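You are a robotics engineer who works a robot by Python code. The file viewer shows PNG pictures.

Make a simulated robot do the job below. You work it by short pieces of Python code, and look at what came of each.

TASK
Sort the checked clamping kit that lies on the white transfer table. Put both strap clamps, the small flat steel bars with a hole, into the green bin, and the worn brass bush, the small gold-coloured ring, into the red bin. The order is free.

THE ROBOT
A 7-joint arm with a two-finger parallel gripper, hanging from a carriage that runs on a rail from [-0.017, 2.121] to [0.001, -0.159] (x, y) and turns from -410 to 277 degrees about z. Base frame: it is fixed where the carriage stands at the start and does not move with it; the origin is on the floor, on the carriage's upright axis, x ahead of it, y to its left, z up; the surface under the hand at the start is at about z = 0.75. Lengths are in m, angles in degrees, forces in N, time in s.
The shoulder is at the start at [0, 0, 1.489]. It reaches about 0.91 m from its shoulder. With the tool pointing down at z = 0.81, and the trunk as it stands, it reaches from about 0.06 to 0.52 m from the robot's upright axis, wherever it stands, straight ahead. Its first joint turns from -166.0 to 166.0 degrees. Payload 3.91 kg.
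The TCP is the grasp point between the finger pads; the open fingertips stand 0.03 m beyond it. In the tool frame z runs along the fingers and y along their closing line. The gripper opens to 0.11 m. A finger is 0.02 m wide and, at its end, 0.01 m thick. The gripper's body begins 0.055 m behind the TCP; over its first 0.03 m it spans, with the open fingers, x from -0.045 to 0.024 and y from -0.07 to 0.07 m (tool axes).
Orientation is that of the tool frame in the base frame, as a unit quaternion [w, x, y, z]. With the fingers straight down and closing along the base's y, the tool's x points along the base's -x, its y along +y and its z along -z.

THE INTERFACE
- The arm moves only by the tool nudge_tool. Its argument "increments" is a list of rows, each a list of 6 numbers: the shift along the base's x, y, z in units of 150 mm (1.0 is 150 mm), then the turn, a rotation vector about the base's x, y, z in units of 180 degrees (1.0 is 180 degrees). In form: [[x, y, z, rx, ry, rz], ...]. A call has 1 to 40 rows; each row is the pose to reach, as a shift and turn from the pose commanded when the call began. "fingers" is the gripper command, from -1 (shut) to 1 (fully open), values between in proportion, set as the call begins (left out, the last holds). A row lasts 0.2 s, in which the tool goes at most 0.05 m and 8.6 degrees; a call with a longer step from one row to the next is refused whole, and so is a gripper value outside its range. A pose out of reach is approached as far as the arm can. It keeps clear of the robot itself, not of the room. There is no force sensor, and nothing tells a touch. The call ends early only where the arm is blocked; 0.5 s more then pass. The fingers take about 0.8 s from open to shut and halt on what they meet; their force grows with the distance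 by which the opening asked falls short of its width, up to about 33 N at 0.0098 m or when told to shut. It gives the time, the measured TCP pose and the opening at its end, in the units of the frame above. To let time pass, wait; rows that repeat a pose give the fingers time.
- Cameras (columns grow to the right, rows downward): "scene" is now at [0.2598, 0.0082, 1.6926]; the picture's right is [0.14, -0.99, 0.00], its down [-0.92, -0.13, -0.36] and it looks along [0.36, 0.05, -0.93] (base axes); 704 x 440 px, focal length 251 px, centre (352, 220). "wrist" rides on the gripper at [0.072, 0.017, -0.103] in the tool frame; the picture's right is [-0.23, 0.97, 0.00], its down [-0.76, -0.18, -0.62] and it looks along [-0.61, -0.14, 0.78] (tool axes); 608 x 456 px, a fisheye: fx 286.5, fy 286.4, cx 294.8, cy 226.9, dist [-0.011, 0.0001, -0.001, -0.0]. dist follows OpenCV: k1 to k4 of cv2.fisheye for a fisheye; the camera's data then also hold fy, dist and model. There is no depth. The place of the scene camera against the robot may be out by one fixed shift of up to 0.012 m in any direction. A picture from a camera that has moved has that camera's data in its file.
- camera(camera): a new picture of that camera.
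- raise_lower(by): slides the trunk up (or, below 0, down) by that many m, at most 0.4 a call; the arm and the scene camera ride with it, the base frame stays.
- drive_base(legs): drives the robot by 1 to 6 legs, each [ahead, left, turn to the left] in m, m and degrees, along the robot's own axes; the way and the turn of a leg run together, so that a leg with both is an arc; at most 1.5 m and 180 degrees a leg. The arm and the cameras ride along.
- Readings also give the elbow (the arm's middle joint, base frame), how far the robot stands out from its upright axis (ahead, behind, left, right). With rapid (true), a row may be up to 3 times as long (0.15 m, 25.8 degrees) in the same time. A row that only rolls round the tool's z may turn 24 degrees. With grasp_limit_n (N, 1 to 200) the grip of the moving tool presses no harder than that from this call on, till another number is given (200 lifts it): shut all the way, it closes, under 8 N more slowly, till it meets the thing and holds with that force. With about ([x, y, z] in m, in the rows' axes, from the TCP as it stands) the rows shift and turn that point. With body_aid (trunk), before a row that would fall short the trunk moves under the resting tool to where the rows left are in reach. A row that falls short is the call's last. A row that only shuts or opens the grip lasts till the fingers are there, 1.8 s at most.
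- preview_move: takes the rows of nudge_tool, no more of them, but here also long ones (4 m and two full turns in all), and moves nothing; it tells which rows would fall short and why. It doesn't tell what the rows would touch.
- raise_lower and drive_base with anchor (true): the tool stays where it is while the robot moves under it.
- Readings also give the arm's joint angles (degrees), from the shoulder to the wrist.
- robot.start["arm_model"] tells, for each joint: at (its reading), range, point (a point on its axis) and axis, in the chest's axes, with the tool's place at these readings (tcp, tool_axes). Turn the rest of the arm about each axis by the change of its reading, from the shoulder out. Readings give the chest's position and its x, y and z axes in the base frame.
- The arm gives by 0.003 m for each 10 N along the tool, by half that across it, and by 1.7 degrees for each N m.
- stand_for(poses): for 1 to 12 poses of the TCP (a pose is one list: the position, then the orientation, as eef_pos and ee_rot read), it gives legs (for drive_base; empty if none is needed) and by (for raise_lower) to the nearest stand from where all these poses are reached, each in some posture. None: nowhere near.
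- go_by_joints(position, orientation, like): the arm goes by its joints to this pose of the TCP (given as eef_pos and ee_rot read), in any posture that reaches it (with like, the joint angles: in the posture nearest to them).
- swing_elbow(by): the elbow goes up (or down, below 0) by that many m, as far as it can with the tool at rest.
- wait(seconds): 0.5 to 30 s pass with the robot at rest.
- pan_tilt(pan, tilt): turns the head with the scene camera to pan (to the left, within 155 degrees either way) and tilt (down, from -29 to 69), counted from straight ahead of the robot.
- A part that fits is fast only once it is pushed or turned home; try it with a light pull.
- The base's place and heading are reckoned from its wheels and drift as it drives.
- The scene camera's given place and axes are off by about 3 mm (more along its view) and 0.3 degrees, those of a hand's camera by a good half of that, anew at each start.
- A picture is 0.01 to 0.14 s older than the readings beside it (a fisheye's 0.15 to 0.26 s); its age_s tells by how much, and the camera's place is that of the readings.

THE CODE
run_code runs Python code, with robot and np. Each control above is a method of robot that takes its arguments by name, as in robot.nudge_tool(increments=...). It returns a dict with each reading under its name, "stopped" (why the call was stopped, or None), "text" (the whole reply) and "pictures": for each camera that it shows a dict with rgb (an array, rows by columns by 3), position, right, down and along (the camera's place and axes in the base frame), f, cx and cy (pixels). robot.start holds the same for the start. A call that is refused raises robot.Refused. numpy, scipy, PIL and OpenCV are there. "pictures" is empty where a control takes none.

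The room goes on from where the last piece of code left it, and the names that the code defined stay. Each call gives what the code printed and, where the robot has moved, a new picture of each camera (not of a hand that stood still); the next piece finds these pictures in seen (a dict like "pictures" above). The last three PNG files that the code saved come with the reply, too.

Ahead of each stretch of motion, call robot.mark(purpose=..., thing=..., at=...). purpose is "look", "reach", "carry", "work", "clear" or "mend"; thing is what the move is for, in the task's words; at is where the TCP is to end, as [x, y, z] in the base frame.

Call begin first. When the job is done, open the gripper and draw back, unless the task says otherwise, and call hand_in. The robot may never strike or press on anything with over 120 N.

Request:
begin()

```text
The code runs in /workdir/runs/start0.
time_s: 0.0
eef_pos: [0.5095, 0.1868, 1.1116]
ee_rot: [0.0, 0.001, 1.0, 0.0]
grip_width: 0.1099
joint angles: [-15.9, 31.2, -6.1, 84.2, 3.5, -115.2, 22.6]
elbow: [0.2096, 0.0612, 1.205]
trunk travel left (down, up): [-0.411, 0.169]
robot x, y, heading: [-0.0011, 0.0008, -0.1]
stands out: [0.562, 0.094, 0.257, 0.094]
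chest position: [0.0004, -0.0008, 1.4891]
chest axes: [[1.0, 0.0, 0.0], [0.0, 1.0, 0.0], [0.0, 0.0, 1.0]]
head pan, tilt: [7.8, 68.8]
at 0 s; pictures: scene, wrist
```

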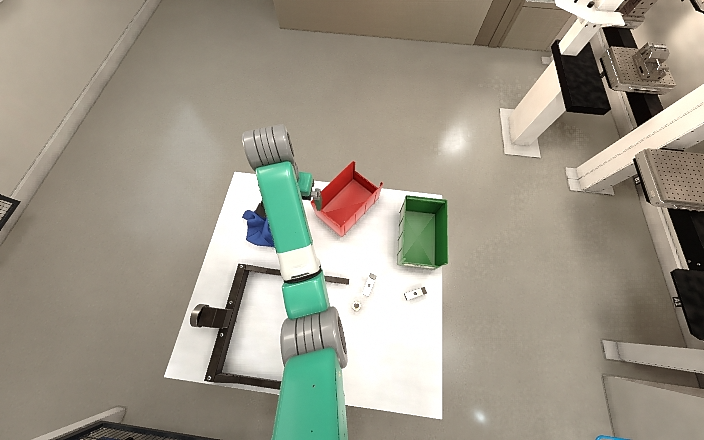

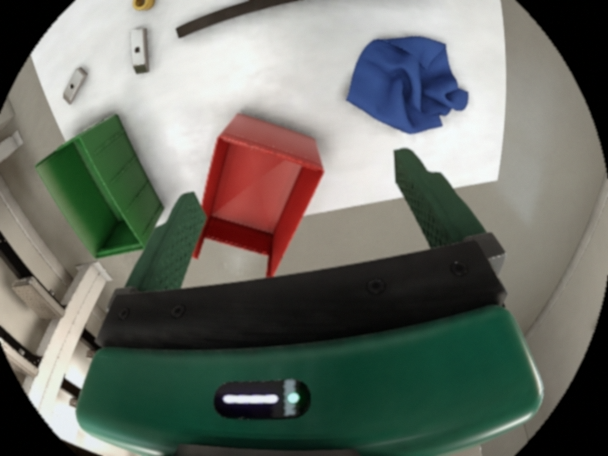

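```python
from PIL import Image
import cv2
s=robot.start
print(s.keys())
for k,v in s.items():
    if k not in('pictures','text'): print(k,v)
for c,p in s['pictures'].items():
    print(c,{k:v for k,v in p.items() if k!='rgb'})
sc=s['pictures']['scene']; wr=s['pictures']['wrist']
Image.fromarray(sc['rgb']).crop((300,150,470,330)).resize((170*6,180*6),Image.BICUBIC).save('a.png')
Image.fromarray(wr['rgb']).crop((20,0,240,150)).resize((220*5,150*5),Image.BICUBIC).save('b.png')
Image.fromarray(sc['rgb']).resize((1408,880),Image.BICUBIC).save('c.png')
```

```text
dict_keys(['stopped', 'text', 'time_s', 'eef_pos', 'ee_rot', 'grip_width', 'joint angles', 'elbow', 'trunk travel left (down, up)', 'robot x, y, heading', 'stands out', 'chest position', 'chest axes', 'head pan, tilt', 'pictures', 'arm_model'])
stopped None
time_s 0.0
eef_pos [0.5095, 0.1868, 1.1116]
ee_rot [0.0, 0.001, 1.0, 0.0]
grip_width 0.1099
joint angles [-15.9, 31.2, -6.1, 84.2, 3.5, -115.2, 22.6]
elbow [0.2096, 0.0612, 1.205]
trunk travel left (down, up) [-0.411, 0.169]
robot x, y, heading [-0.0011, 0.0008, -0.1]
stands out [0.562, 0.094, 0.257, 0.094]
chest position [0.0004, -0.0008, 1.4891]
chest axes [[1.0, 0.0, 0.0], [0.0, 1.0, 0.0], [0.0, 0.0, 1.0]]
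head pan, tilt [7.8, 68.8]
arm_model {'at': [-15.95, 31.18, -6.08, 84.16, 3.47, -115.17, 22.63], 'range': [[-164.0, 164.0], [-66.0, 124.0], [-147.0, 147.0], [2.0, 147.0], [-164.0, 164.0], [-115.0, 115.0], [-172.0, 172.0]], 'point': [[0.0, 0.0, 0.1028], [0.0, 0.0, 0.0], [0.0531, 0.0152, -0.0912], [0.2066, 0.0632, -0.2849], [0.3143, 0.1056, -0.2719], [0.5099, 0.1871, -0.1724], [0.5099, 0.1871, -0.2424]], 'axis': [[0.0, 0.0, -1.0], [0.2748, -0.9615, 0.0], [0.4979, 0.1423, -0.8555], [0.3603, -0.9312, 0.0548], [0.8355, 0.3483, 0.4251], [0.3847, -0.923, 0.0001], [-0.0001, -0.0001, -1.0]], 'slides': [False, False, False, False, False, False, False], 'tcp': [0.5099, 0.1871, -0.3774], 'tool_axes': [[-1.0, 0.0001, 0.0001], [0.0001, 1.0, -0.0001], [-0.0001, -0.0001, -1.0]]}
scene {'position': array([0.2598, 0.0082, 1.6926]), 'right': array([ 0.136 , -0.9907,  0.    ]), 'down': array([-0.9234, -0.1267, -0.3624]), 'along': array([ 0.359 ,  0.0493, -0.932 ]), 'f': 250.8, 'cx': 352.0, 'cy': 220.0, 'age_s': 0.04}
wrist {'position': array([0.4373, 0.2057, 1.2162]), 'right': array([ 2.285e-01,  9.735e-01, -6.000e-04]), 'down': array([ 0.7616, -0.1784,  0.623 ]), 'along': array([ 0.6065, -0.1428, -0.7822]), 'f': 286.5, 'cx': 294.8, 'cy': 226.9, 'fy': 286.4, 'dist': array([-0.011 ,  0.0001, -0.001 , -0.    ]), 'model': 'fisheye', 'age_s': 0.209}
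at 0 s; pictures: a.png, b.png, c.png
```

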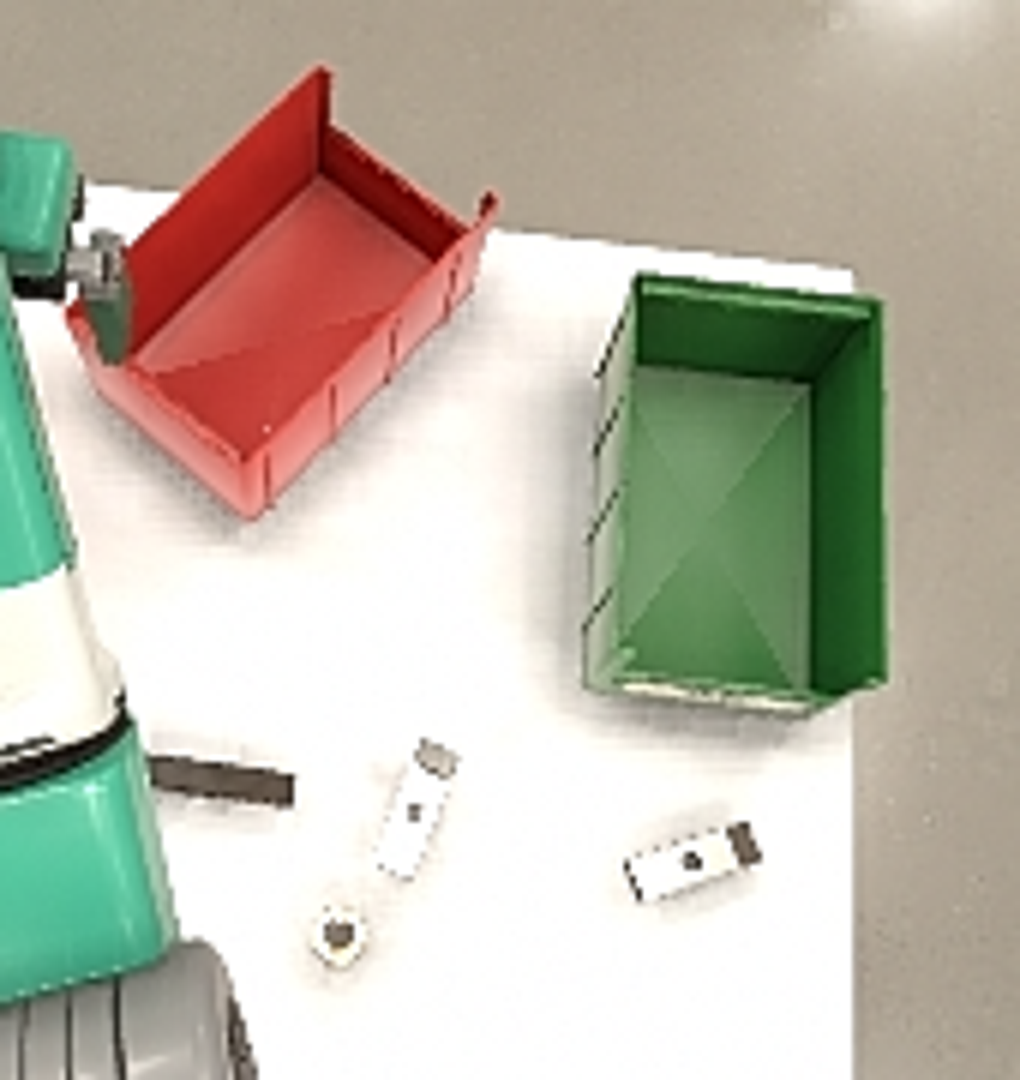

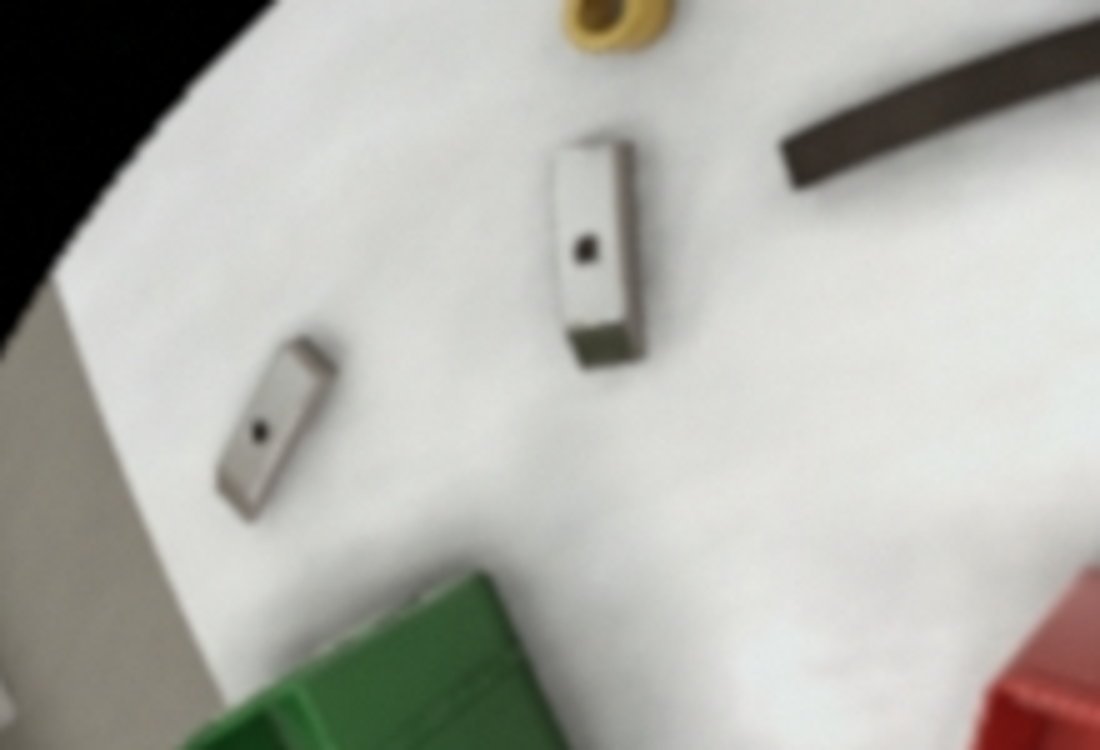

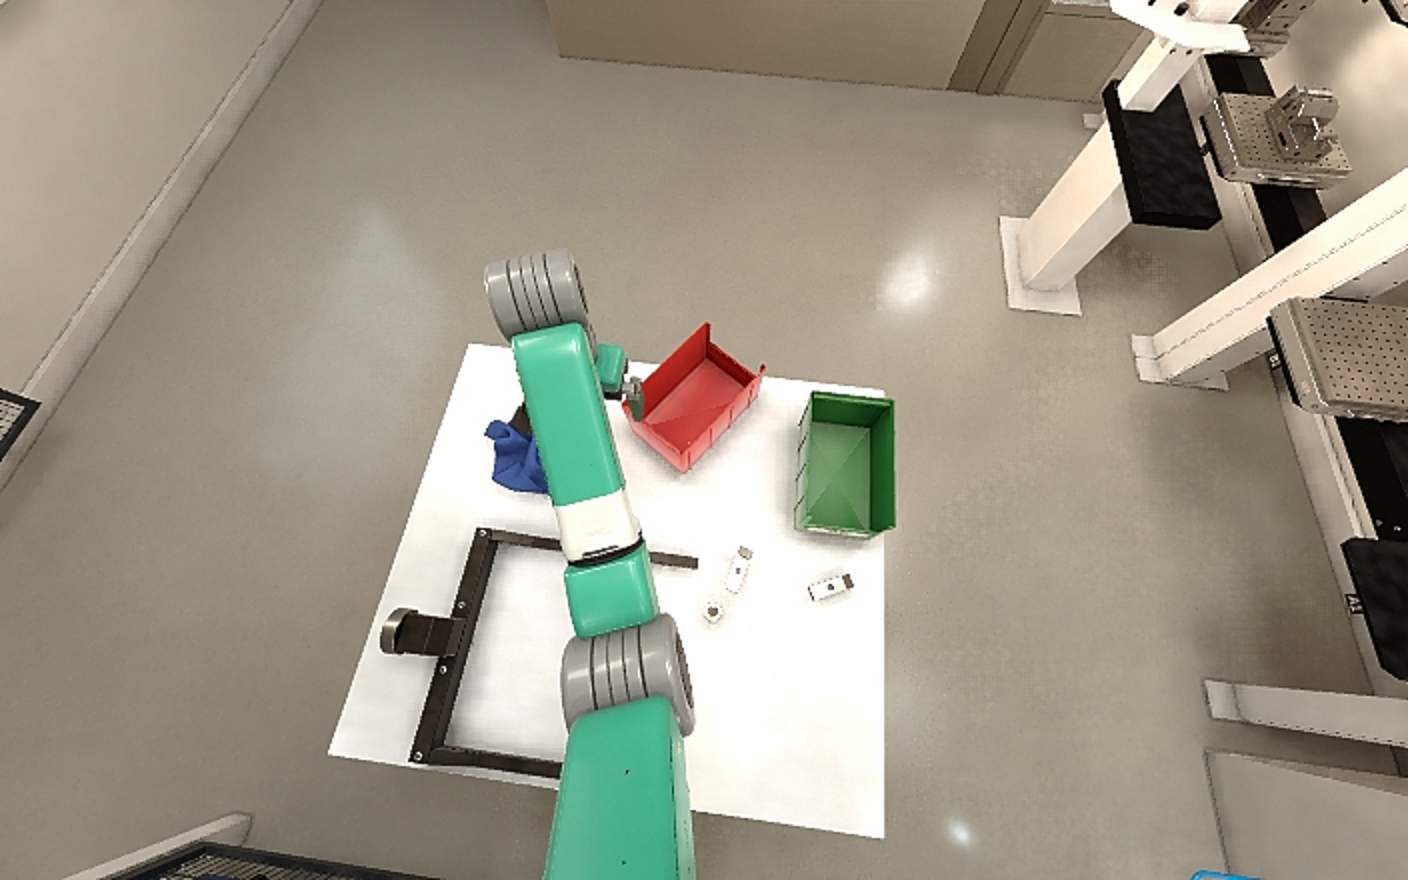

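```python
from scipy.spatial.transform import Rotation as R
def ray(p,u,v):
    if p.get('model')=='fisheye':
        x=(u-p['cx'])/p['f']; y=(v-p['cy'])/p['fy']
        td=np.hypot(x,y); k=p['dist']; t=td
        for _ in range(20):
            f=t*(1+k[0]*t**2+k[1]*t**4+k[2]*t**6+k[3]*t**8)-td
            df=1+3*k[0]*t**2+5*k[1]*t**4+7*k[2]*t**6+9*k[3]*t**8
            t-=f/df
        d=np.array([np.sin(t)*x/max(td,1e-9),np.sin(t)*y/max(td,1e-9),np.cos(t)])
    else:
        d=np.array([(u-p['cx'])/p['f'],(v-p['cy'])/p['f'],1.])
    w=d[0]*np.array(p['right'])+d[1]*np.array(p['down'])+d[2]*np.array(p['along'])
    return np.array(p['position']),w/np.linalg.norm(w)
def onz(p,u,v,z):
    o,d=ray(p,u,v); return o+d*(z-o[2])/d[2]
def proj(p,P):
    P=np.atleast_2d(P)-np.array(p['position'])
    x=P@np.array(p['right']);y=P@np.array(p['down']);z=P@np.array(p['along'])
    if p.get('model')=='fisheye':
        r=np.hypot(x,y); t=np.arctan2(r,z); k=p['dist']
        td=t*(1+k[0]*t**2+k[1]*t**4+k[2]*t**6+k[3]*t**8)
        return np.stack([p['cx']+p['f']*td*x/np.maximum(r,1e-9),p['cy']+p['fy']*td*y/np.maximum(r,1e-9)],1)
    return np.stack([p['cx']+p['f']*x/z,p['cy']+p['f']*y/z],1)
def tri(obs):
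    A=np.zeros((3,3));b=np.zeros(3);rs=[]
    for p,u,v in obs:
        o,d=ray(p,u,v);M=np.eye(3)-np.outer(d,d);A+=M;b+=M@o;rs.append((M,o))
    X=np.linalg.solve(A,b)
    return X,[round(float(np.linalg.norm(M@(X-o))),4) for M,o in rs]
np.set_printoptions(precision=4,suppress=True)
A=lambda x,y:(sc,300+(x+.5)/6-.5,150+(y+.5)/6-.5)
B=lambda x,y:(wr,20+(x+.5)/5-.5,(y+.5)/5-.5)
print('hole1',tri([A(414,812),B(586,249)]))
print('hole2',tri([A(693,860),B(260,431)]))
print('ring',tri([A(338,934),B(600,10)]))
print('bar end',tri([A(294,775),B(797,188)]),tri([A(293,806),B(781,148)]))
print('table corner',tri([(sc,234,172),(wr,498,180)]))
for n,(u,v) in dict(c1=(234,172),c2=(442,195),c3=(442,418),c4=(164,376)).items(): print(n,onz(sc,u,v,.75))
Image.fromarray(wr['rgb']).crop((20,90,340,290)).resize((320*4,200*4),Image.BICUBIC).save('b.png')
def ortho(p,z,x0,x1,y0,y1,res=0.0005,name=None,grid=0.05):
    xs=np.arange(x1,x0,-res);ys=np.arange(y1,y0,-res)
    X,Y=np.meshgrid(xs,ys,indexing='ij')
    uv=proj(p,np.stack([X.ravel(),Y.ravel(),np.full(X.size,z)],1)).astype(np.float32)
    im=cv2.remap(np.ascontiguousarray(p['rgb']),uv[:,0].reshape(X.shape),uv[:,1].reshape(X.shape),cv2.INTER_CUBIC)
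    if grid:
        for gx in np.arange(np.ceil(x0/grid)*grid,x1,grid):
            r=int(round((x1-gx)/res)); cv2.line(im,(0,r),(8,r),(255,0,255),1); cv2.putText(im,'%.2f'%gx,(10,r+4),0,.4,(255,0,255),1)
            for gy in np.arange(np.ceil(y0/grid)*grid,y1,grid):
                c=int(round((y1-gy)/res)); cv2.drawMarker(im,(c,r),(255,0,255),cv2.MARKER_CROSS,5,1)
        for gy in np.arange(np.ceil(y0/grid)*grid,y1,grid):
            c=int(round((y1-gy)/res)); cv2.putText(im,'%.2f'%gy,(c-15,12),0,.4,(255,0,255),1)
    if name: Image.fromarray(im).save(name)
    return im
ortho(sc,.765,.15,.85,-.35,.25,.0007,'a.png');
ortho(wr,.765,.15,.85,-.35,.25,.0007,'c.png');
```

```text
hole1 (array([ 0.3737, -0.0349,  0.7789]), [0.0012, 0.0012])
hole2 (array([ 0.3676, -0.2005,  0.7725]), [0.003, 0.003])
ring (array([0.3001, 0.0004, 0.7873]), [0.0002, 0.0002])
bar end (array([0.3857, 0.0387, 0.776 ]), [0.0012, 0.0012]) (array([0.3693, 0.0363, 0.7705]), [0.0001, 0.0001])
table corner (array([0.796 , 0.6187, 0.7148]), [0.0019, 0.0019])
c1 [0.7753 0.5979 0.75  ]
c2 [ 0.7857 -0.3007  0.75  ]
c3 [ 0.0113 -0.3062  0.75  ]
c4 [0.0014 0.589  0.75  ]
at 0 s; pictures: b.png, a.png, c.png
```

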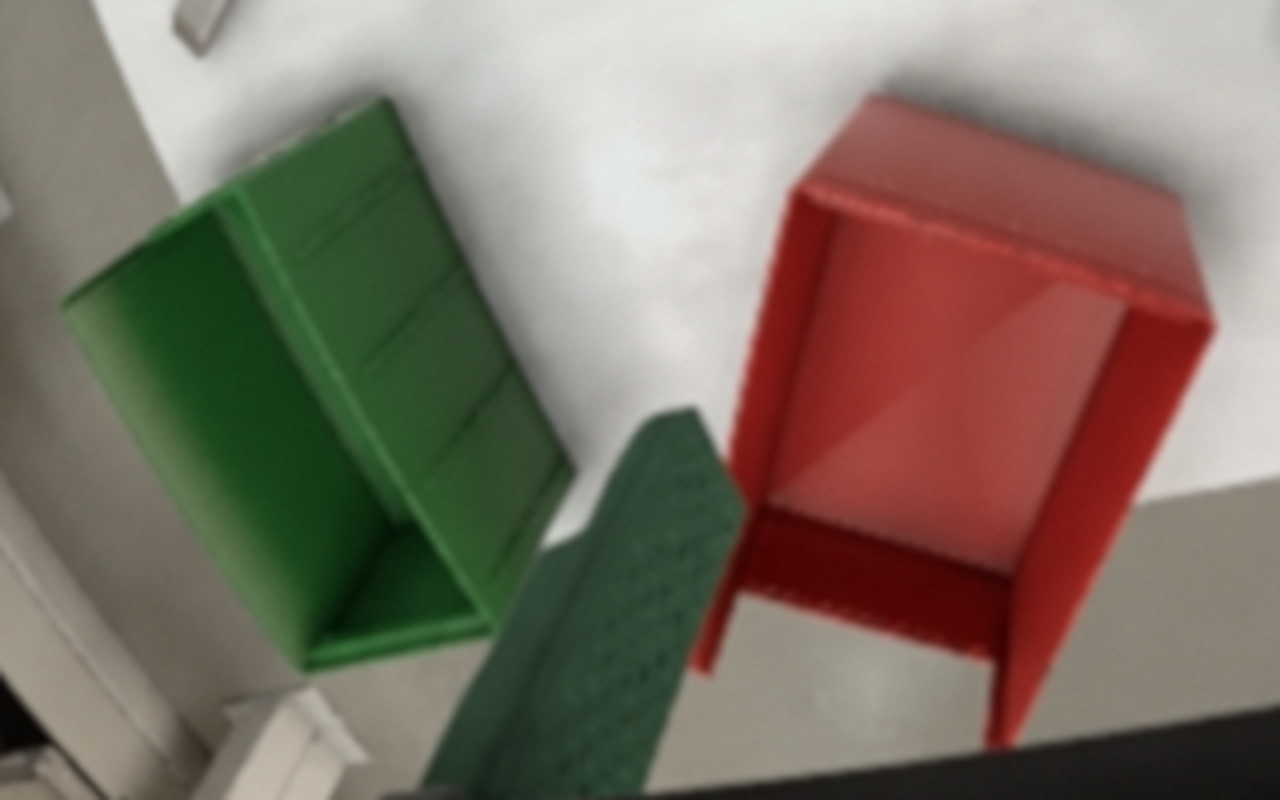

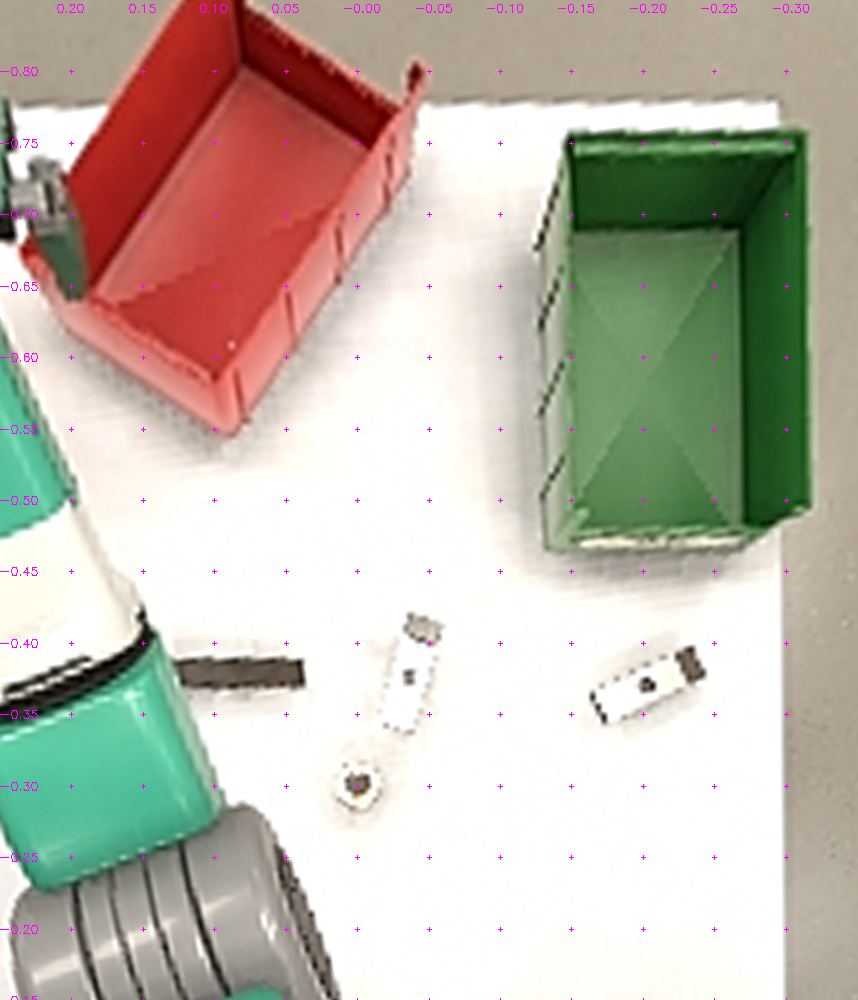

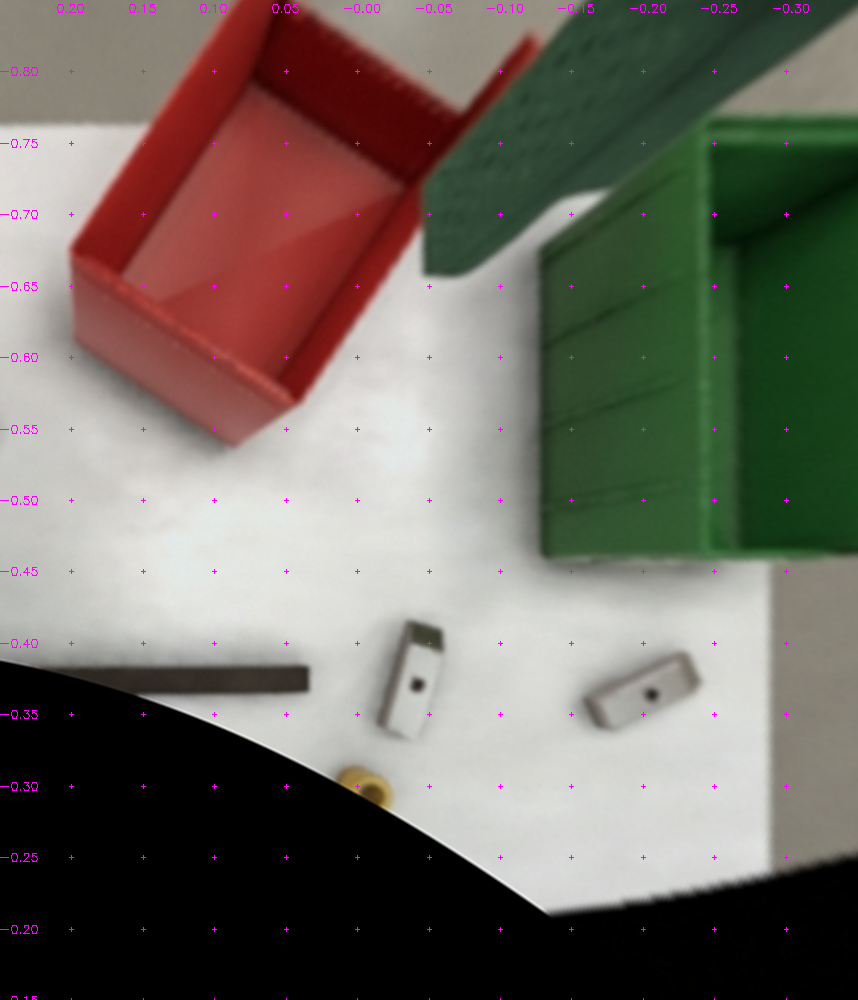

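```python
B2=lambda x,y:(wr,20+(x+.5)/4-.5,90+(y+.5)/4-.5)
for n,o in dict(g_nl_top=[A(627,652),B2(235,188)],g_nl_bot=[A(587,688),B2(385,98)],g_nr_top=[A(888,683),B2(63,307)],g_fr_top=[A(882,300),B2(303,670)],g_fl_top=[A(640,277),B2(497,635)],
   r_n_top=[A(243,455),B2(797,188)],r_n_bot=[A(252,518),B2(873,95)],r_l_top=[A(68,312),B2(1213,322)],r_r_top=[A(495,195),B2(703,673)],r_f_top=[A(323,67),B2(1000,752)],r_f_floor=[A(320,175),B2(1012,578)],r_f_low=[A(330,120),B2(993,660)]).items():
    print(n,tri(o))
def quat(Rm):
    q=R.from_matrix(Rm).as_quat(); return [q[3],q[0],q[1],q[2]]
def rotm(q): return R.from_quat([q[1],q[2],q[3],q[0]]).as_matrix()
R0=np.diag([-1.,1,-1])
def ori(yaw,tilt=0):
    # yaw about base z; tilt>0: fingers lean outward (along the yawed +x)
    return R.from_euler('z',yaw,degrees=True).as_matrix()@R.from_euler('y',-tilt,degrees=True).as_matrix()@R0
def pose(p,yaw,tilt=0): return list(map(float,p))+list(map(float,quat(ori(yaw,tilt))))
for ps in ([pose([.37,-.035,.785],-15)],[pose([.37,-.2,.785],-66)],[pose([.57,-.2,.8],0)],[pose([.66,.085,.8],-33)],
   [pose([.37,-.035,.785],-15),pose([.37,-.2,.785],-66),pose([.3,0,.785],-66),pose([.57,-.2,.8],0),pose([.66,.085,.8],-33),pose([.57,-.2,.95],0),pose([.66,.085,.95],-33),pose([.3,0,.93],-66)]):
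    r=robot.stand_for(poses=ps); print(r['text'])
```

```text
g_nl_top (array([ 0.4604, -0.1364,  0.8756]), [0.0033, 0.0033])
g_nl_bot (array([ 0.463 , -0.1332,  0.764 ]), [0.0026, 0.0026])
g_nr_top (array([ 0.4628, -0.2784,  0.8763]), [0.0029, 0.0029])
g_fr_top (array([ 0.6918, -0.2757,  0.8767]), [0.0061, 0.0061])
g_fl_top (array([ 0.6891, -0.1308,  0.8792]), [0.0035, 0.0035])
r_n_top (array([0.5363, 0.0883, 0.8944]), [0.0056, 0.0056])
r_n_bot (array([0.5399, 0.0883, 0.7728]), [0.0037, 0.0037])
r_l_top (array([0.6154, 0.2033, 0.8859]), [0.0046, 0.0046])
r_r_top (array([ 0.7327, -0.04  ,  0.8783]), [0.0047, 0.0047])
r_f_top (array([0.8105, 0.0755, 0.877 ]), [0.0061, 0.0061])
r_f_floor (array([0.7972, 0.0767, 0.7685]), [0.0041, 0.0041])
r_f_low (array([0.8057, 0.07  , 0.822 ]), [0.0071, 0.0071])
legs: []
by: -0.1
legs: []
by: -0.2
legs: [[0.0011, -0.1422, 0.0]]
by: -0.4
legs: [[-0.0005, 0.069, 0.0]]
by: -0.4
legs: [[-0.0005, 0.069, 0.0]]
by: -0.4
at 0 s; pictures: scene, wrist
```

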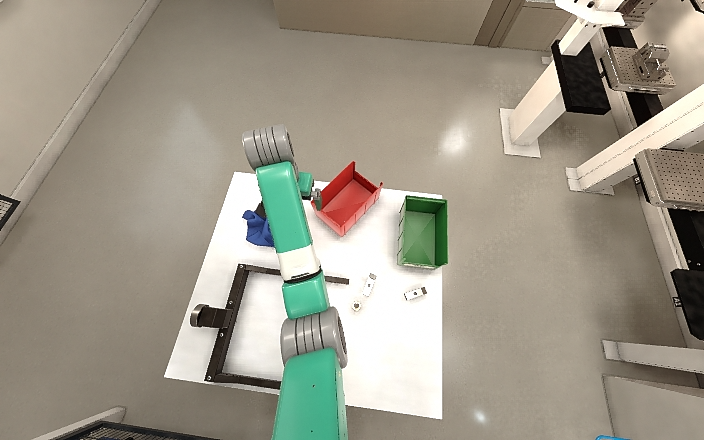

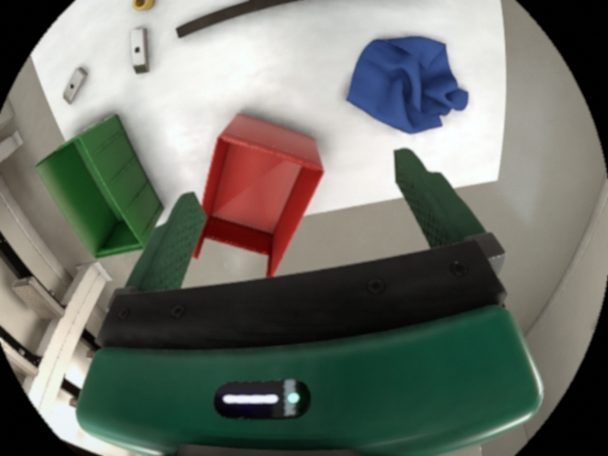

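```python
am=s['arm_model']
q0=np.array(am['at']);PT=np.array(am['point']);AX=np.array(am['axis']);AX/=np.linalg.norm(AX,axis=1)[:,None];RG=np.array(am['range'])
def fk(q):
    Rm=np.eye(3);t=np.zeros(3);pts=[]
    for i in range(7):
        pts.append(Rm@PT[i]+t)
        Ri=R.from_rotvec(AX[i]*np.radians(q[i]-q0[i])).as_matrix()
        t=Rm@(PT[i]-Ri@PT[i])+t; Rm=Rm@Ri
    return Rm@np.array(am['tcp'])+t,Rm@np.array(am['tool_axes']).T,pts
from scipy.optimize import least_squares
def ik(p,Rm,chest,qi,w=0.0003):
    def f(q):
        a,b,_=fk(q)
        return np.r_[(a+chest-p)*10,R.from_matrix(b@Rm.T).as_rotvec()*2,(q-qi)*w]
    r=least_squares(f,np.clip(qi,RG[:,0]+.01,RG[:,1]-.01),bounds=(RG[:,0],RG[:,1]))
    a,b,pts=fk(r.x)
    return r.x,np.linalg.norm(a+chest-p),np.degrees(R.from_matrix(b@Rm.T).magnitude()),pts[3]+chest
way=[([.375,-.037,.93],-15),([.375,-.037,.787],-15),([.4,-.06,.93],-30),([.595,-.205,.93],-90),([.595,-.205,.795],-90),([.595,-.205,.92],-90),([.4,-.2,.92],-66),([.368,-.204,.787],-66),([.4,-.2,.92],-66),([.535,-.205,.795],-90),([.535,-.205,.92],-90),([.32,-.02,.88],-100),([.3,0,.787],-100),([.42,.04,.93],-115),([.655,.092,.93],-123),([.655,.092,.795],-123)]
for h in (1.3,1.24,1.19):
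    print('h',h);q=q0.copy()
    for p,y in way:
        q,e,ea,el=ik(np.array(p),ori(y),np.array([0,0,h]),q)
        print(p,y,np.round(q),round(e,4),round(ea,1),np.round(el,2))
# hand outline in the tool frame
Rt=rotm(s['ee_rot']);pt=np.array(s['eef_pos'])
def intool(u,v,axis,val):
    o,d=ray(wr,u,v);o=Rt.T@(o-pt);d=Rt.T@d
    return o+d*(val-o[axis])/d[axis]
for uv in [(112,293),(100,345),(490,240),(505,303),(75,400),(543,395),(190,193),(403,149)]:
    print(uv,intool(*uv,0,.024),intool(*uv,0,.03),intool(*uv,0,.005))
```

```text
h 1.3
[0.375, -0.037, 0.93] -15 [  -3.    0.    9.  125.   -0. -115.    9.] 0.0209 10.0 [ 0.04 -0.    0.94]
[0.375, -0.037, 0.787] -15 [  -3.   -1.    9.  105.    0. -104.    9.] 0.0 0.0 [ 0.03 -0.    0.94]
[0.4, -0.06, 0.93] -30 [ -55.   36.   82.  116.  -40. -115.  -15.] 0.0 0.0 [0.15 0.15 1.02]
[0.595, -0.205, 0.93] -90 [ -8.  63.  70.  57. -57. -91.  46.] 0.0 0.0 [0.32 0.01 1.15]
[0.595, -0.205, 0.795] -90 [  5.  59.  69.  28. -57. -72.  58.] 0.0 0.0 [ 0.31 -0.06  1.13]
[0.595, -0.205, 0.92] -90 [ -8.  63.  70.  56. -57. -90.  47.] 0.0 0.0 [0.32 0.01 1.15]
[0.4, -0.2, 0.92] -66 [ -29.   41.   78.  106.  -43. -110.    3.] 0.0 0.0 [0.22 0.08 1.03]
[0.368, -0.204, 0.787] -66 [-37.  33.  93.  97. -33. -94.   7.] 0.0 0.0 [0.17 0.08 1.  ]
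[0.4, -0.2, 0.92] -66 [ -30.   42.   80.  106.  -44. -109.    2.] 0.0 0.0 [0.23 0.09 1.04]
[0.535, -0.205, 0.795] -90 [-11.  51.  77.  59. -50. -80.  43.] 0.0 0.0 [0.28 0.02 1.08]
[0.535, -0.205, 0.92] -90 [-16.  57.  74.  76. -54. -95.  37.] 0.0 0.0 [0.3  0.05 1.12]
[0.32, -0.02, 0.88] -100 [-69.  63. 116. 126. -53. -87.  36.] 0.0 0.0 [0.14 0.28 1.12]
[0.3, 0, 0.787] -100 [-73.  60. 128. 117. -45. -76.  39.] 0.0 0.0 [0.12 0.27 1.1 ]
[0.42, 0.04, 0.93] -115 [-64.  73. 105. 112. -69. -84.  63.] 0.0 0.0 [0.18 0.29 1.19]
[0.655, 0.092, 0.93] -123 [-29.  76.  91.  41. -81. -78. 110.] 0.0001 0.0 [0.32 0.13 1.21]
[0.655, 0.092, 0.795] -123 [-15.  65.  88.  12. -82. -63. 124.] 0.0122 3.2 [0.32 0.05 1.15]
h 1.24
[0.375, -0.037, 0.93] -15 [  -4.    0.   10.  132.   -0. -115.    9.] 0.036 17.5 [ 0.04 -0.    0.88]
[0.375, -0.037, 0.787] -15 [  -4.    2.   10.  113.   -0. -114.    9.] 0.0 0.0 [ 0.05 -0.    0.89]
[0.4, -0.06, 0.93] -30 [ -52.   49.   81.  119.  -55. -115.  -26.] 0.0 0.0 [0.2  0.19 1.01]
[0.595, -0.205, 0.93] -90 [-11.  70.  74.  62. -65. -94.  42.] 0.0 0.0 [0.34 0.03 1.13]
[0.595, -0.205, 0.795] -90 [ -5.  62.  77.  46. -61. -80.  49.] 0.0 0.0 [ 0.32 -0.01  1.08]
[0.595, -0.205, 0.92] -90 [-11.  69.  74.  62. -64. -93.  43.] 0.0 0.0 [0.34 0.03 1.12]
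[0.4, -0.2, 0.92] -66 [ -29.   52.   80.  110.  -56. -110.   -6.] 0.0 0.0 [0.27 0.1  1.03]
[0.368, -0.204, 0.787] -66 [-35.  44.  96. 104. -44. -96.  -3.] 0.0 0.0 [0.22 0.11 0.98]
[0.4, -0.2, 0.92] -66 [ -29.   54.   82.  110.  -57. -108.   -7.] 0.0 0.0 [0.27 0.11 1.04]
[0.535, -0.205, 0.795] -90 [-16.  58.  83.  68. -57. -84.  38.] 0.0 0.0 [0.3  0.05 1.05]
[0.535, -0.205, 0.92] -90 [-18.  66.  78.  80. -64. -97.  32.] 0.0 0.0 [0.32 0.07 1.1 ]
[0.32, -0.02, 0.88] -100 [-67.  68. 109. 131. -61. -91.  32.] 0.0 0.0 [0.16 0.29 1.1 ]
[0.3, 0, 0.787] -100 [-72.  65. 123. 125. -50. -81.  36.] 0.0 0.0 [0.13 0.29 1.07]
[0.42, 0.04, 0.93] -115 [-64.  78.  99. 116. -75. -88.  62.] 0.0 0.0 [0.19 0.29 1.16]
[0.655, 0.092, 0.93] -123 [-32.  80.  90.  48. -83. -83. 106.] 0.0001 0.0 [0.32 0.15 1.18]
[0.655, 0.092, 0.795] -123 [-17.  70.  90.  17. -83. -71. 122.] 0.0002 0.0 [0.33 0.06 1.12]
h 1.19
[0.375, -0.037, 0.93] -15 [ -56.   57.   81.  127.  -67. -115.  -48.] 0.0 0.0 [0.2  0.23 1.  ]
[0.375, -0.037, 0.787] -15 [-63.  52. 102. 118. -51. -99. -40.] 0.0 0.0 [0.16 0.23 0.96]
[0.4, -0.06, 0.93] -30 [ -51.   64.   83.  121.  -70. -108.  -36.] 0.0 0.0 [0.23 0.23 1.04]
[0.595, -0.205, 0.93] -90 [-12.  78.  80.  65. -74. -94.  39.] 0.0 0.0 [0.35 0.04 1.12]
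[0.595, -0.205, 0.795] -90 [ -9.  68.  84.  54. -69. -82.  44.] 0.0 0.0 [0.33 0.01 1.06]
[0.595, -0.205, 0.92] -90 [-12.  77.  80.  64. -74. -93.  40.] 0.0 0.0 [0.35 0.04 1.12]
[0.4, -0.2, 0.92] -66 [ -29.   67.   84.  112.  -70. -104.  -14.] 0.0 0.0 [0.31 0.13 1.05]
[0.368, -0.204, 0.787] -66 [-32.  58.  99. 110. -57. -93. -13.] 0.0 0.0 [0.27 0.13 1.  ]
[0.4, -0.2, 0.92] -66 [ -29.   68.   85.  112.  -71. -103.  -14.] 0.0 0.0 [0.31 0.13 1.06]
[0.535, -0.205, 0.795] -90 [-18.  67.  90.  74. -67. -84.  32.] 0.0 0.0 [0.32 0.06 1.05]
[0.535, -0.205, 0.92] -90 [-19.  76.  83.  82. -75. -95.  29.] 0.0 0.0 [0.34 0.08 1.11]
[0.32, -0.02, 0.88] -100 [-65.  76. 104. 135. -70. -90.  28.] 0.0 0.0 [0.18 0.3  1.1 ]
[0.3, 0, 0.787] -100 [-70.  72. 119. 131. -57. -82.  32.] 0.0 0.0 [0.14 0.3  1.06]
[0.42, 0.04, 0.93] -115 [-64.  84.  95. 118. -82. -89.  60.] 0.0 0.0 [0.19 0.3  1.15]
[0.655, 0.092, 0.93] -123 [-33.  85.  90.  51. -86. -87. 105.] 0.0 0.0 [0.32 0.16 1.16]
[0.655, 0.092, 0.795] -123 [-27.  74.  93.  37. -83. -75. 112.] 0.0 0.0 [0.32 0.12 1.09]
(112, 293) [ 0.024  -0.0512 -0.059 ] [ 0.03   -0.0425 -0.0646] [ 0.005  -0.0787 -0.041 ]
(100, 345) [ 0.024  -0.0461 -0.0781] [ 0.03   -0.038  -0.0814] [ 0.005  -0.0717 -0.0676]
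(490, 240) [ 0.024   0.0561 -0.0613] [ 0.03    0.0514 -0.0667] [ 0.005   0.0708 -0.0442]
(505, 303) [ 0.024   0.0507 -0.0791] [ 0.03    0.0467 -0.0823] [ 0.005   0.0633 -0.0691]
(75, 400) [ 0.024  -0.0486 -0.0956] [ 0.03   -0.0402 -0.0967] [ 0.005  -0.0751 -0.092 ]
(543, 395) [ 0.024   0.0505 -0.1001] [ 0.03    0.0466 -0.1007] [ 0.005   0.063  -0.0984]
(190, 193) [ 0.024  -0.0375 -0.0069] [ 0.03   -0.0305 -0.019 ] [ 0.005  -0.0597  0.0316]
(403, 149) [ 0.024   0.0501 -0.0065] [ 0.03    0.0462 -0.0187] [0.005  0.0624 0.0321]
at 0 s; pictures: none, as the robot has not moved
```

```python
cur=s
def rows_for(wps,st=None,vmax=.042,wmax=7.,rnd=.05,ease=(2,2)):
    """wps: list of (pos, Rmatrix[,corner radius]); rounded polyline, eased in and out"""
    st=st or cur
    p0=np.array(st['eef_pos']);Rs=rotm(st['ee_rot'])
    K=[np.r_[0,0,0,0,0,0.]];rad=[0]
    for w in wps:
        K.append(np.r_[np.array(w[0])-p0,R.from_matrix(w[1]@Rs.T).as_rotvec()]);rad.append(w[2] if len(w)>2 else rnd)
    D=[K[0]]
    for i in range(1,len(K)-1):
        la=np.linalg.norm((K[i]-K[i-1])[:3]);lb=np.linalg.norm((K[i+1]-K[i])[:3])
        fa=min(rad[i]/max(la,1e-6),.5 if i>1 else .95);fb=min(rad[i]/max(lb,1e-6),.5 if i<len(K)-2 else .95)
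        a=K[i]+(K[i-1]-K[i])*fa;b=K[i]+(K[i+1]-K[i])*fb
        for t in np.linspace(0,1,25): D.append((1-t)**2*a+2*t*(1-t)*K[i]+t*t*b)
    D.append(K[-1]);D=np.array(D)
    dd=np.diff(D,axis=0)
    c=np.r_[0,np.cumsum(np.maximum(np.linalg.norm(dd[:,:3],axis=1)/vmax,np.degrees(np.linalg.norm(dd[:,3:],axis=1))/wmax)+1e-9)]
    n=1
    while True:
        w=np.array([min(1,(i+1)/(ease[0]+1),(n-i)/(ease[1]+1)) for i in range(n)])
        if w.sum()>=c[-1]: break
        n+=1
    sN=np.cumsum(w)/w.sum()*c[-1]
    out=np.stack([np.interp(sN,c,D[:,j]) for j in range(6)],1)
    return np.c_[out[:,:3]/.15,out[:,3:]/np.pi].tolist()
def show(r):
    print({k:r[k] for k in ('stopped','time_s','eef_pos','ee_rot','grip_width','joint angles','elbow','chest position','robot x, y, heading') if k in r})
    Rm=rotm(r['ee_rot']);print('yaw',round(np.degrees(np.arctan2(-Rm[1,0],-Rm[0,0])),1),'toolz',Rm[:,2])
def fo(w): return float(np.clip(w/.055-1,-1,1))
rows=rows_for([([.372,-.036,1.13],ori(-15))])
print(len(rows));print(robot.preview_move(increments=rows)['text'])
for h in (1.235,):
    print('h',h);q=np.array([50,50,-80,120,55,-110,60.])
    way2=way[:11]+[([.32,-.02,.88],-70),([.3,0,.787],-70),([.42,.04,.93],-90)]+way[-2:]
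    for p,y in way2:
        q,e,ea,el=ik(np.array(p),ori(y),np.array([0,0,h]),q)
        print(p,y,np.round(q),round(e,4),round(ea,1),np.round(el,2))
Image.fromarray(sc['rgb']).crop((160,240,360,400)).resize((200*5,160*5),Image.BICUBIC).save('a.png')
```

```text
9
every row is in reach
h 1.235
[0.375, -0.037, 0.93] -15 [  70.   50.  -85.  125.   57. -115.   61.] 0.0 0.0 [ 0.13 -0.24  1.01]
[0.375, -0.037, 0.787] -15 [  77.   45. -104.  113.   44.  -97.   54.] 0.0 0.0 [ 0.09 -0.23  0.98]
[0.4, -0.06, 0.93] -30 [  69.   53.  -84.  120.   59. -112.   72.] 0.0 0.0 [ 0.14 -0.25  1.02]
[0.595, -0.205, 0.93] -90 [ 47.  67. -67.  63.  59. -98.  98.] 0.0 0.0 [ 0.25 -0.22  1.11]
[0.595, -0.205, 0.795] -90 [ 42.  60. -70.  47.  55. -83.  92.] 0.0 0.0 [ 0.26 -0.18  1.07]
[0.595, -0.205, 0.92] -90 [ 47.  66. -68.  62.  58. -97.  98.] 0.0 0.0 [ 0.25 -0.22  1.1 ]
[0.4, -0.2, 0.92] -66 [  83.   58.  -84.  111.   62. -105.   88.] 0.0 0.0 [ 0.08 -0.3   1.05]
[0.368, -0.204, 0.787] -66 [  92.   51. -101.  105.   50.  -91.   83.] 0.0 0.0 [ 0.03 -0.27  1.01]
[0.4, -0.2, 0.92] -66 [  83.   61.  -86.  111.   63. -103.   89.] 0.0 0.0 [ 0.08 -0.3   1.06]
[0.535, -0.205, 0.795] -90 [ 58.  58. -82.  69.  57. -85. 101.] 0.0 0.0 [ 0.19 -0.24  1.05]
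[0.535, -0.205, 0.92] -90 [ 60.  66. -77.  80.  63. -98. 106.] 0.0 0.0 [ 0.2  -0.27  1.1 ]
[0.32, -0.02, 0.88] -70 [  78.   58. -105.  132.   57. -102.  125.] 0.0 0.0 [ 0.1  -0.28  1.04]
[0.3, 0, 0.787] -70 [  80.   54. -119.  126.   45.  -91.  125.] 0.0 0.0 [ 0.08 -0.27  1.01]
[0.42, 0.04, 0.93] -90 [  54.   62.  -88.  116.   65. -103.  149.] 0.0 0.0 [ 0.22 -0.23  1.07]
[0.655, 0.092, 0.93] -123 [ 15.  75. -76.  49.  70. -90. 154.] 0.0 0.0 [ 0.34 -0.06  1.15]
[0.655, 0.092, 0.795] -123 [  3.  68. -76.  21.  69. -74. 142.] 0.0001 0.0 [0.33 0.02 1.11]
at 0 s; pictures: scene, wrist, a.png
```

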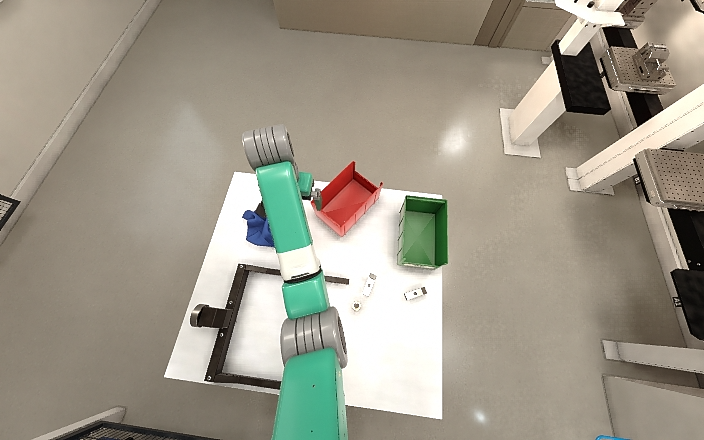

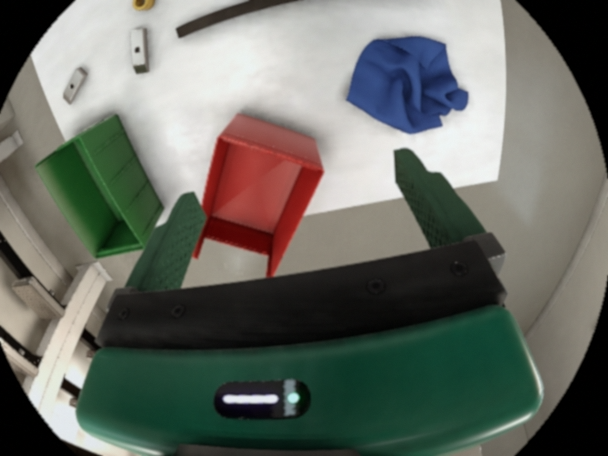

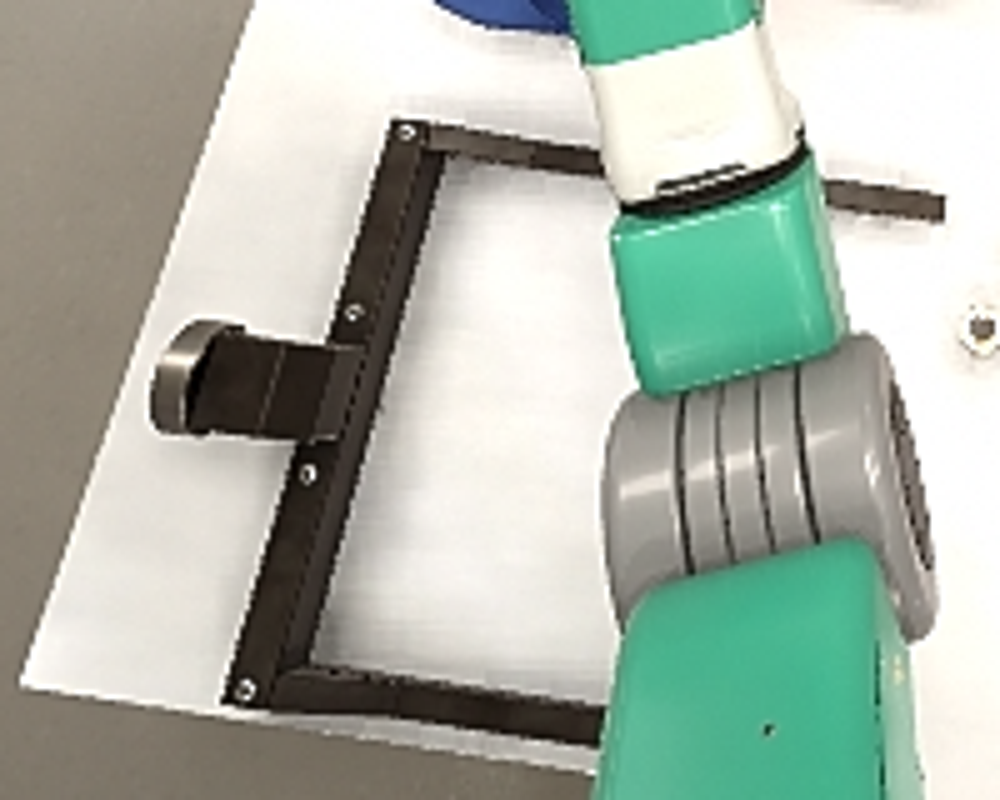

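```python
robot.mark(purpose='reach',thing='first strap clamp',at=[.374,-.036,.79])
cur=robot.nudge_tool(increments=rows,fingers=fo(.06));show(cur);print(cur['text'])
```

```text
{'stopped': None, 'time_s': 2.3, 'eef_pos': [0.3723, -0.0361, 1.1294], 'ee_rot': [-0.001, 0.129, 0.992, -0.002], 'grip_width': 0.06, 'joint angles': [74.2, 45.9, -92.6, 122.1, 49.8, -110.2, 56.4], 'elbow': [0.1059, -0.2326, 1.2384], 'chest position': [0.0005, -0.0009, 1.489], 'robot x, y, heading': [-0.0011, 0.0008, -0.1]}
yaw -14.8 toolz [-0.0025 -0.0037 -1.    ]
time_s: 2.3
eef_pos: [0.3723, -0.0361, 1.1294]
ee_rot: [-0.001, 0.129, 0.992, -0.002]
grip_width: 0.06
joint angles: [74.2, 45.9, -92.6, 122.1, 49.8, -110.2, 56.4]
elbow: [0.1059, -0.2326, 1.2384]
joints allow a turn about the tool's z of: [120.0, -250.0]
trunk travel left (down, up): [-0.411, 0.169]
robot x, y, heading: [-0.0011, 0.0008, -0.1]
stands out: [0.427, 0.094, 0.099, 0.318]
chest position: [0.0005, -0.0009, 1.489]
chest axes: [[1.0, 0.0, 0.0002], [0.0, 1.0, -0.0001], [-0.0002, 0.0001, 1.0]]
head pan, tilt: [7.8, 68.8]
at 2 s; pictures: scene, wrist
```

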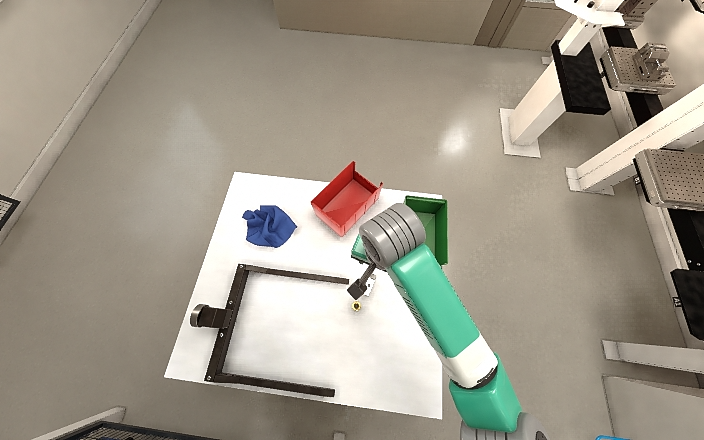

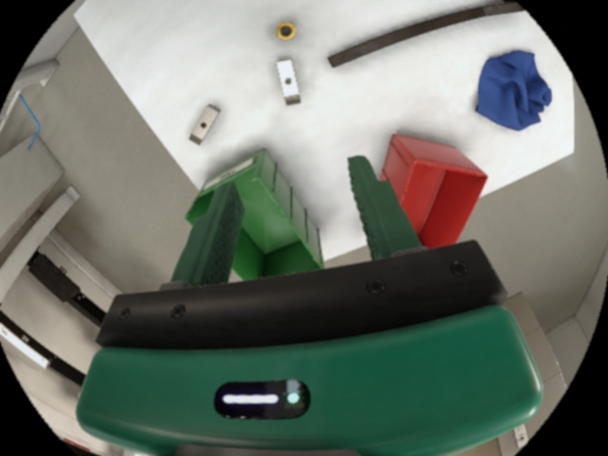

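```python
w1=robot.camera(camera='wrist')['pictures']['wrist']; s1=robot.camera(camera='scene')['pictures']['scene']
cur=robot.raise_lower(by=-.265);show(cur)
w2=robot.camera(camera='wrist')['pictures']['wrist']; s2=robot.camera(camera='scene')['pictures']['scene']
print(w1['position'],w2['position'],s2['position'])
Image.fromarray(w1['rgb']).crop((170,10,370,170)).resize((1200,960),Image.BICUBIC).save('a.png')
Image.fromarray(w2['rgb']).crop((60,0,400,220)).resize((1360,880),Image.BICUBIC).save('b.png')
Image.fromarray(s1['rgb']).crop((320,220,420,320)).resize((900,900),Image.BICUBIC).save('c.png')
```

```text
{'stopped': None, 'time_s': 6.3, 'eef_pos': [0.372, -0.0353, 0.8653], 'ee_rot': [-0.002, 0.129, 0.992, -0.002], 'grip_width': 0.06, 'joint angles': [74.3, 45.8, -92.8, 122.0, 49.6, -110.1, 56.3], 'elbow': [0.1043, -0.2335, 0.9742], 'chest position': [-0.0001, -0.0003, 1.226], 'robot x, y, heading': [-0.0011, 0.0008, -0.1]}
yaw -14.8 toolz [-0.0045 -0.0034 -1.    ]
[ 0.3069 -0.0005  1.234 ] [ 0.3068 -0.0001  0.9688] [0.2597 0.0082 1.4295]
at 6 s; pictures: scene, wrist, a.png, b.png, c.png
```

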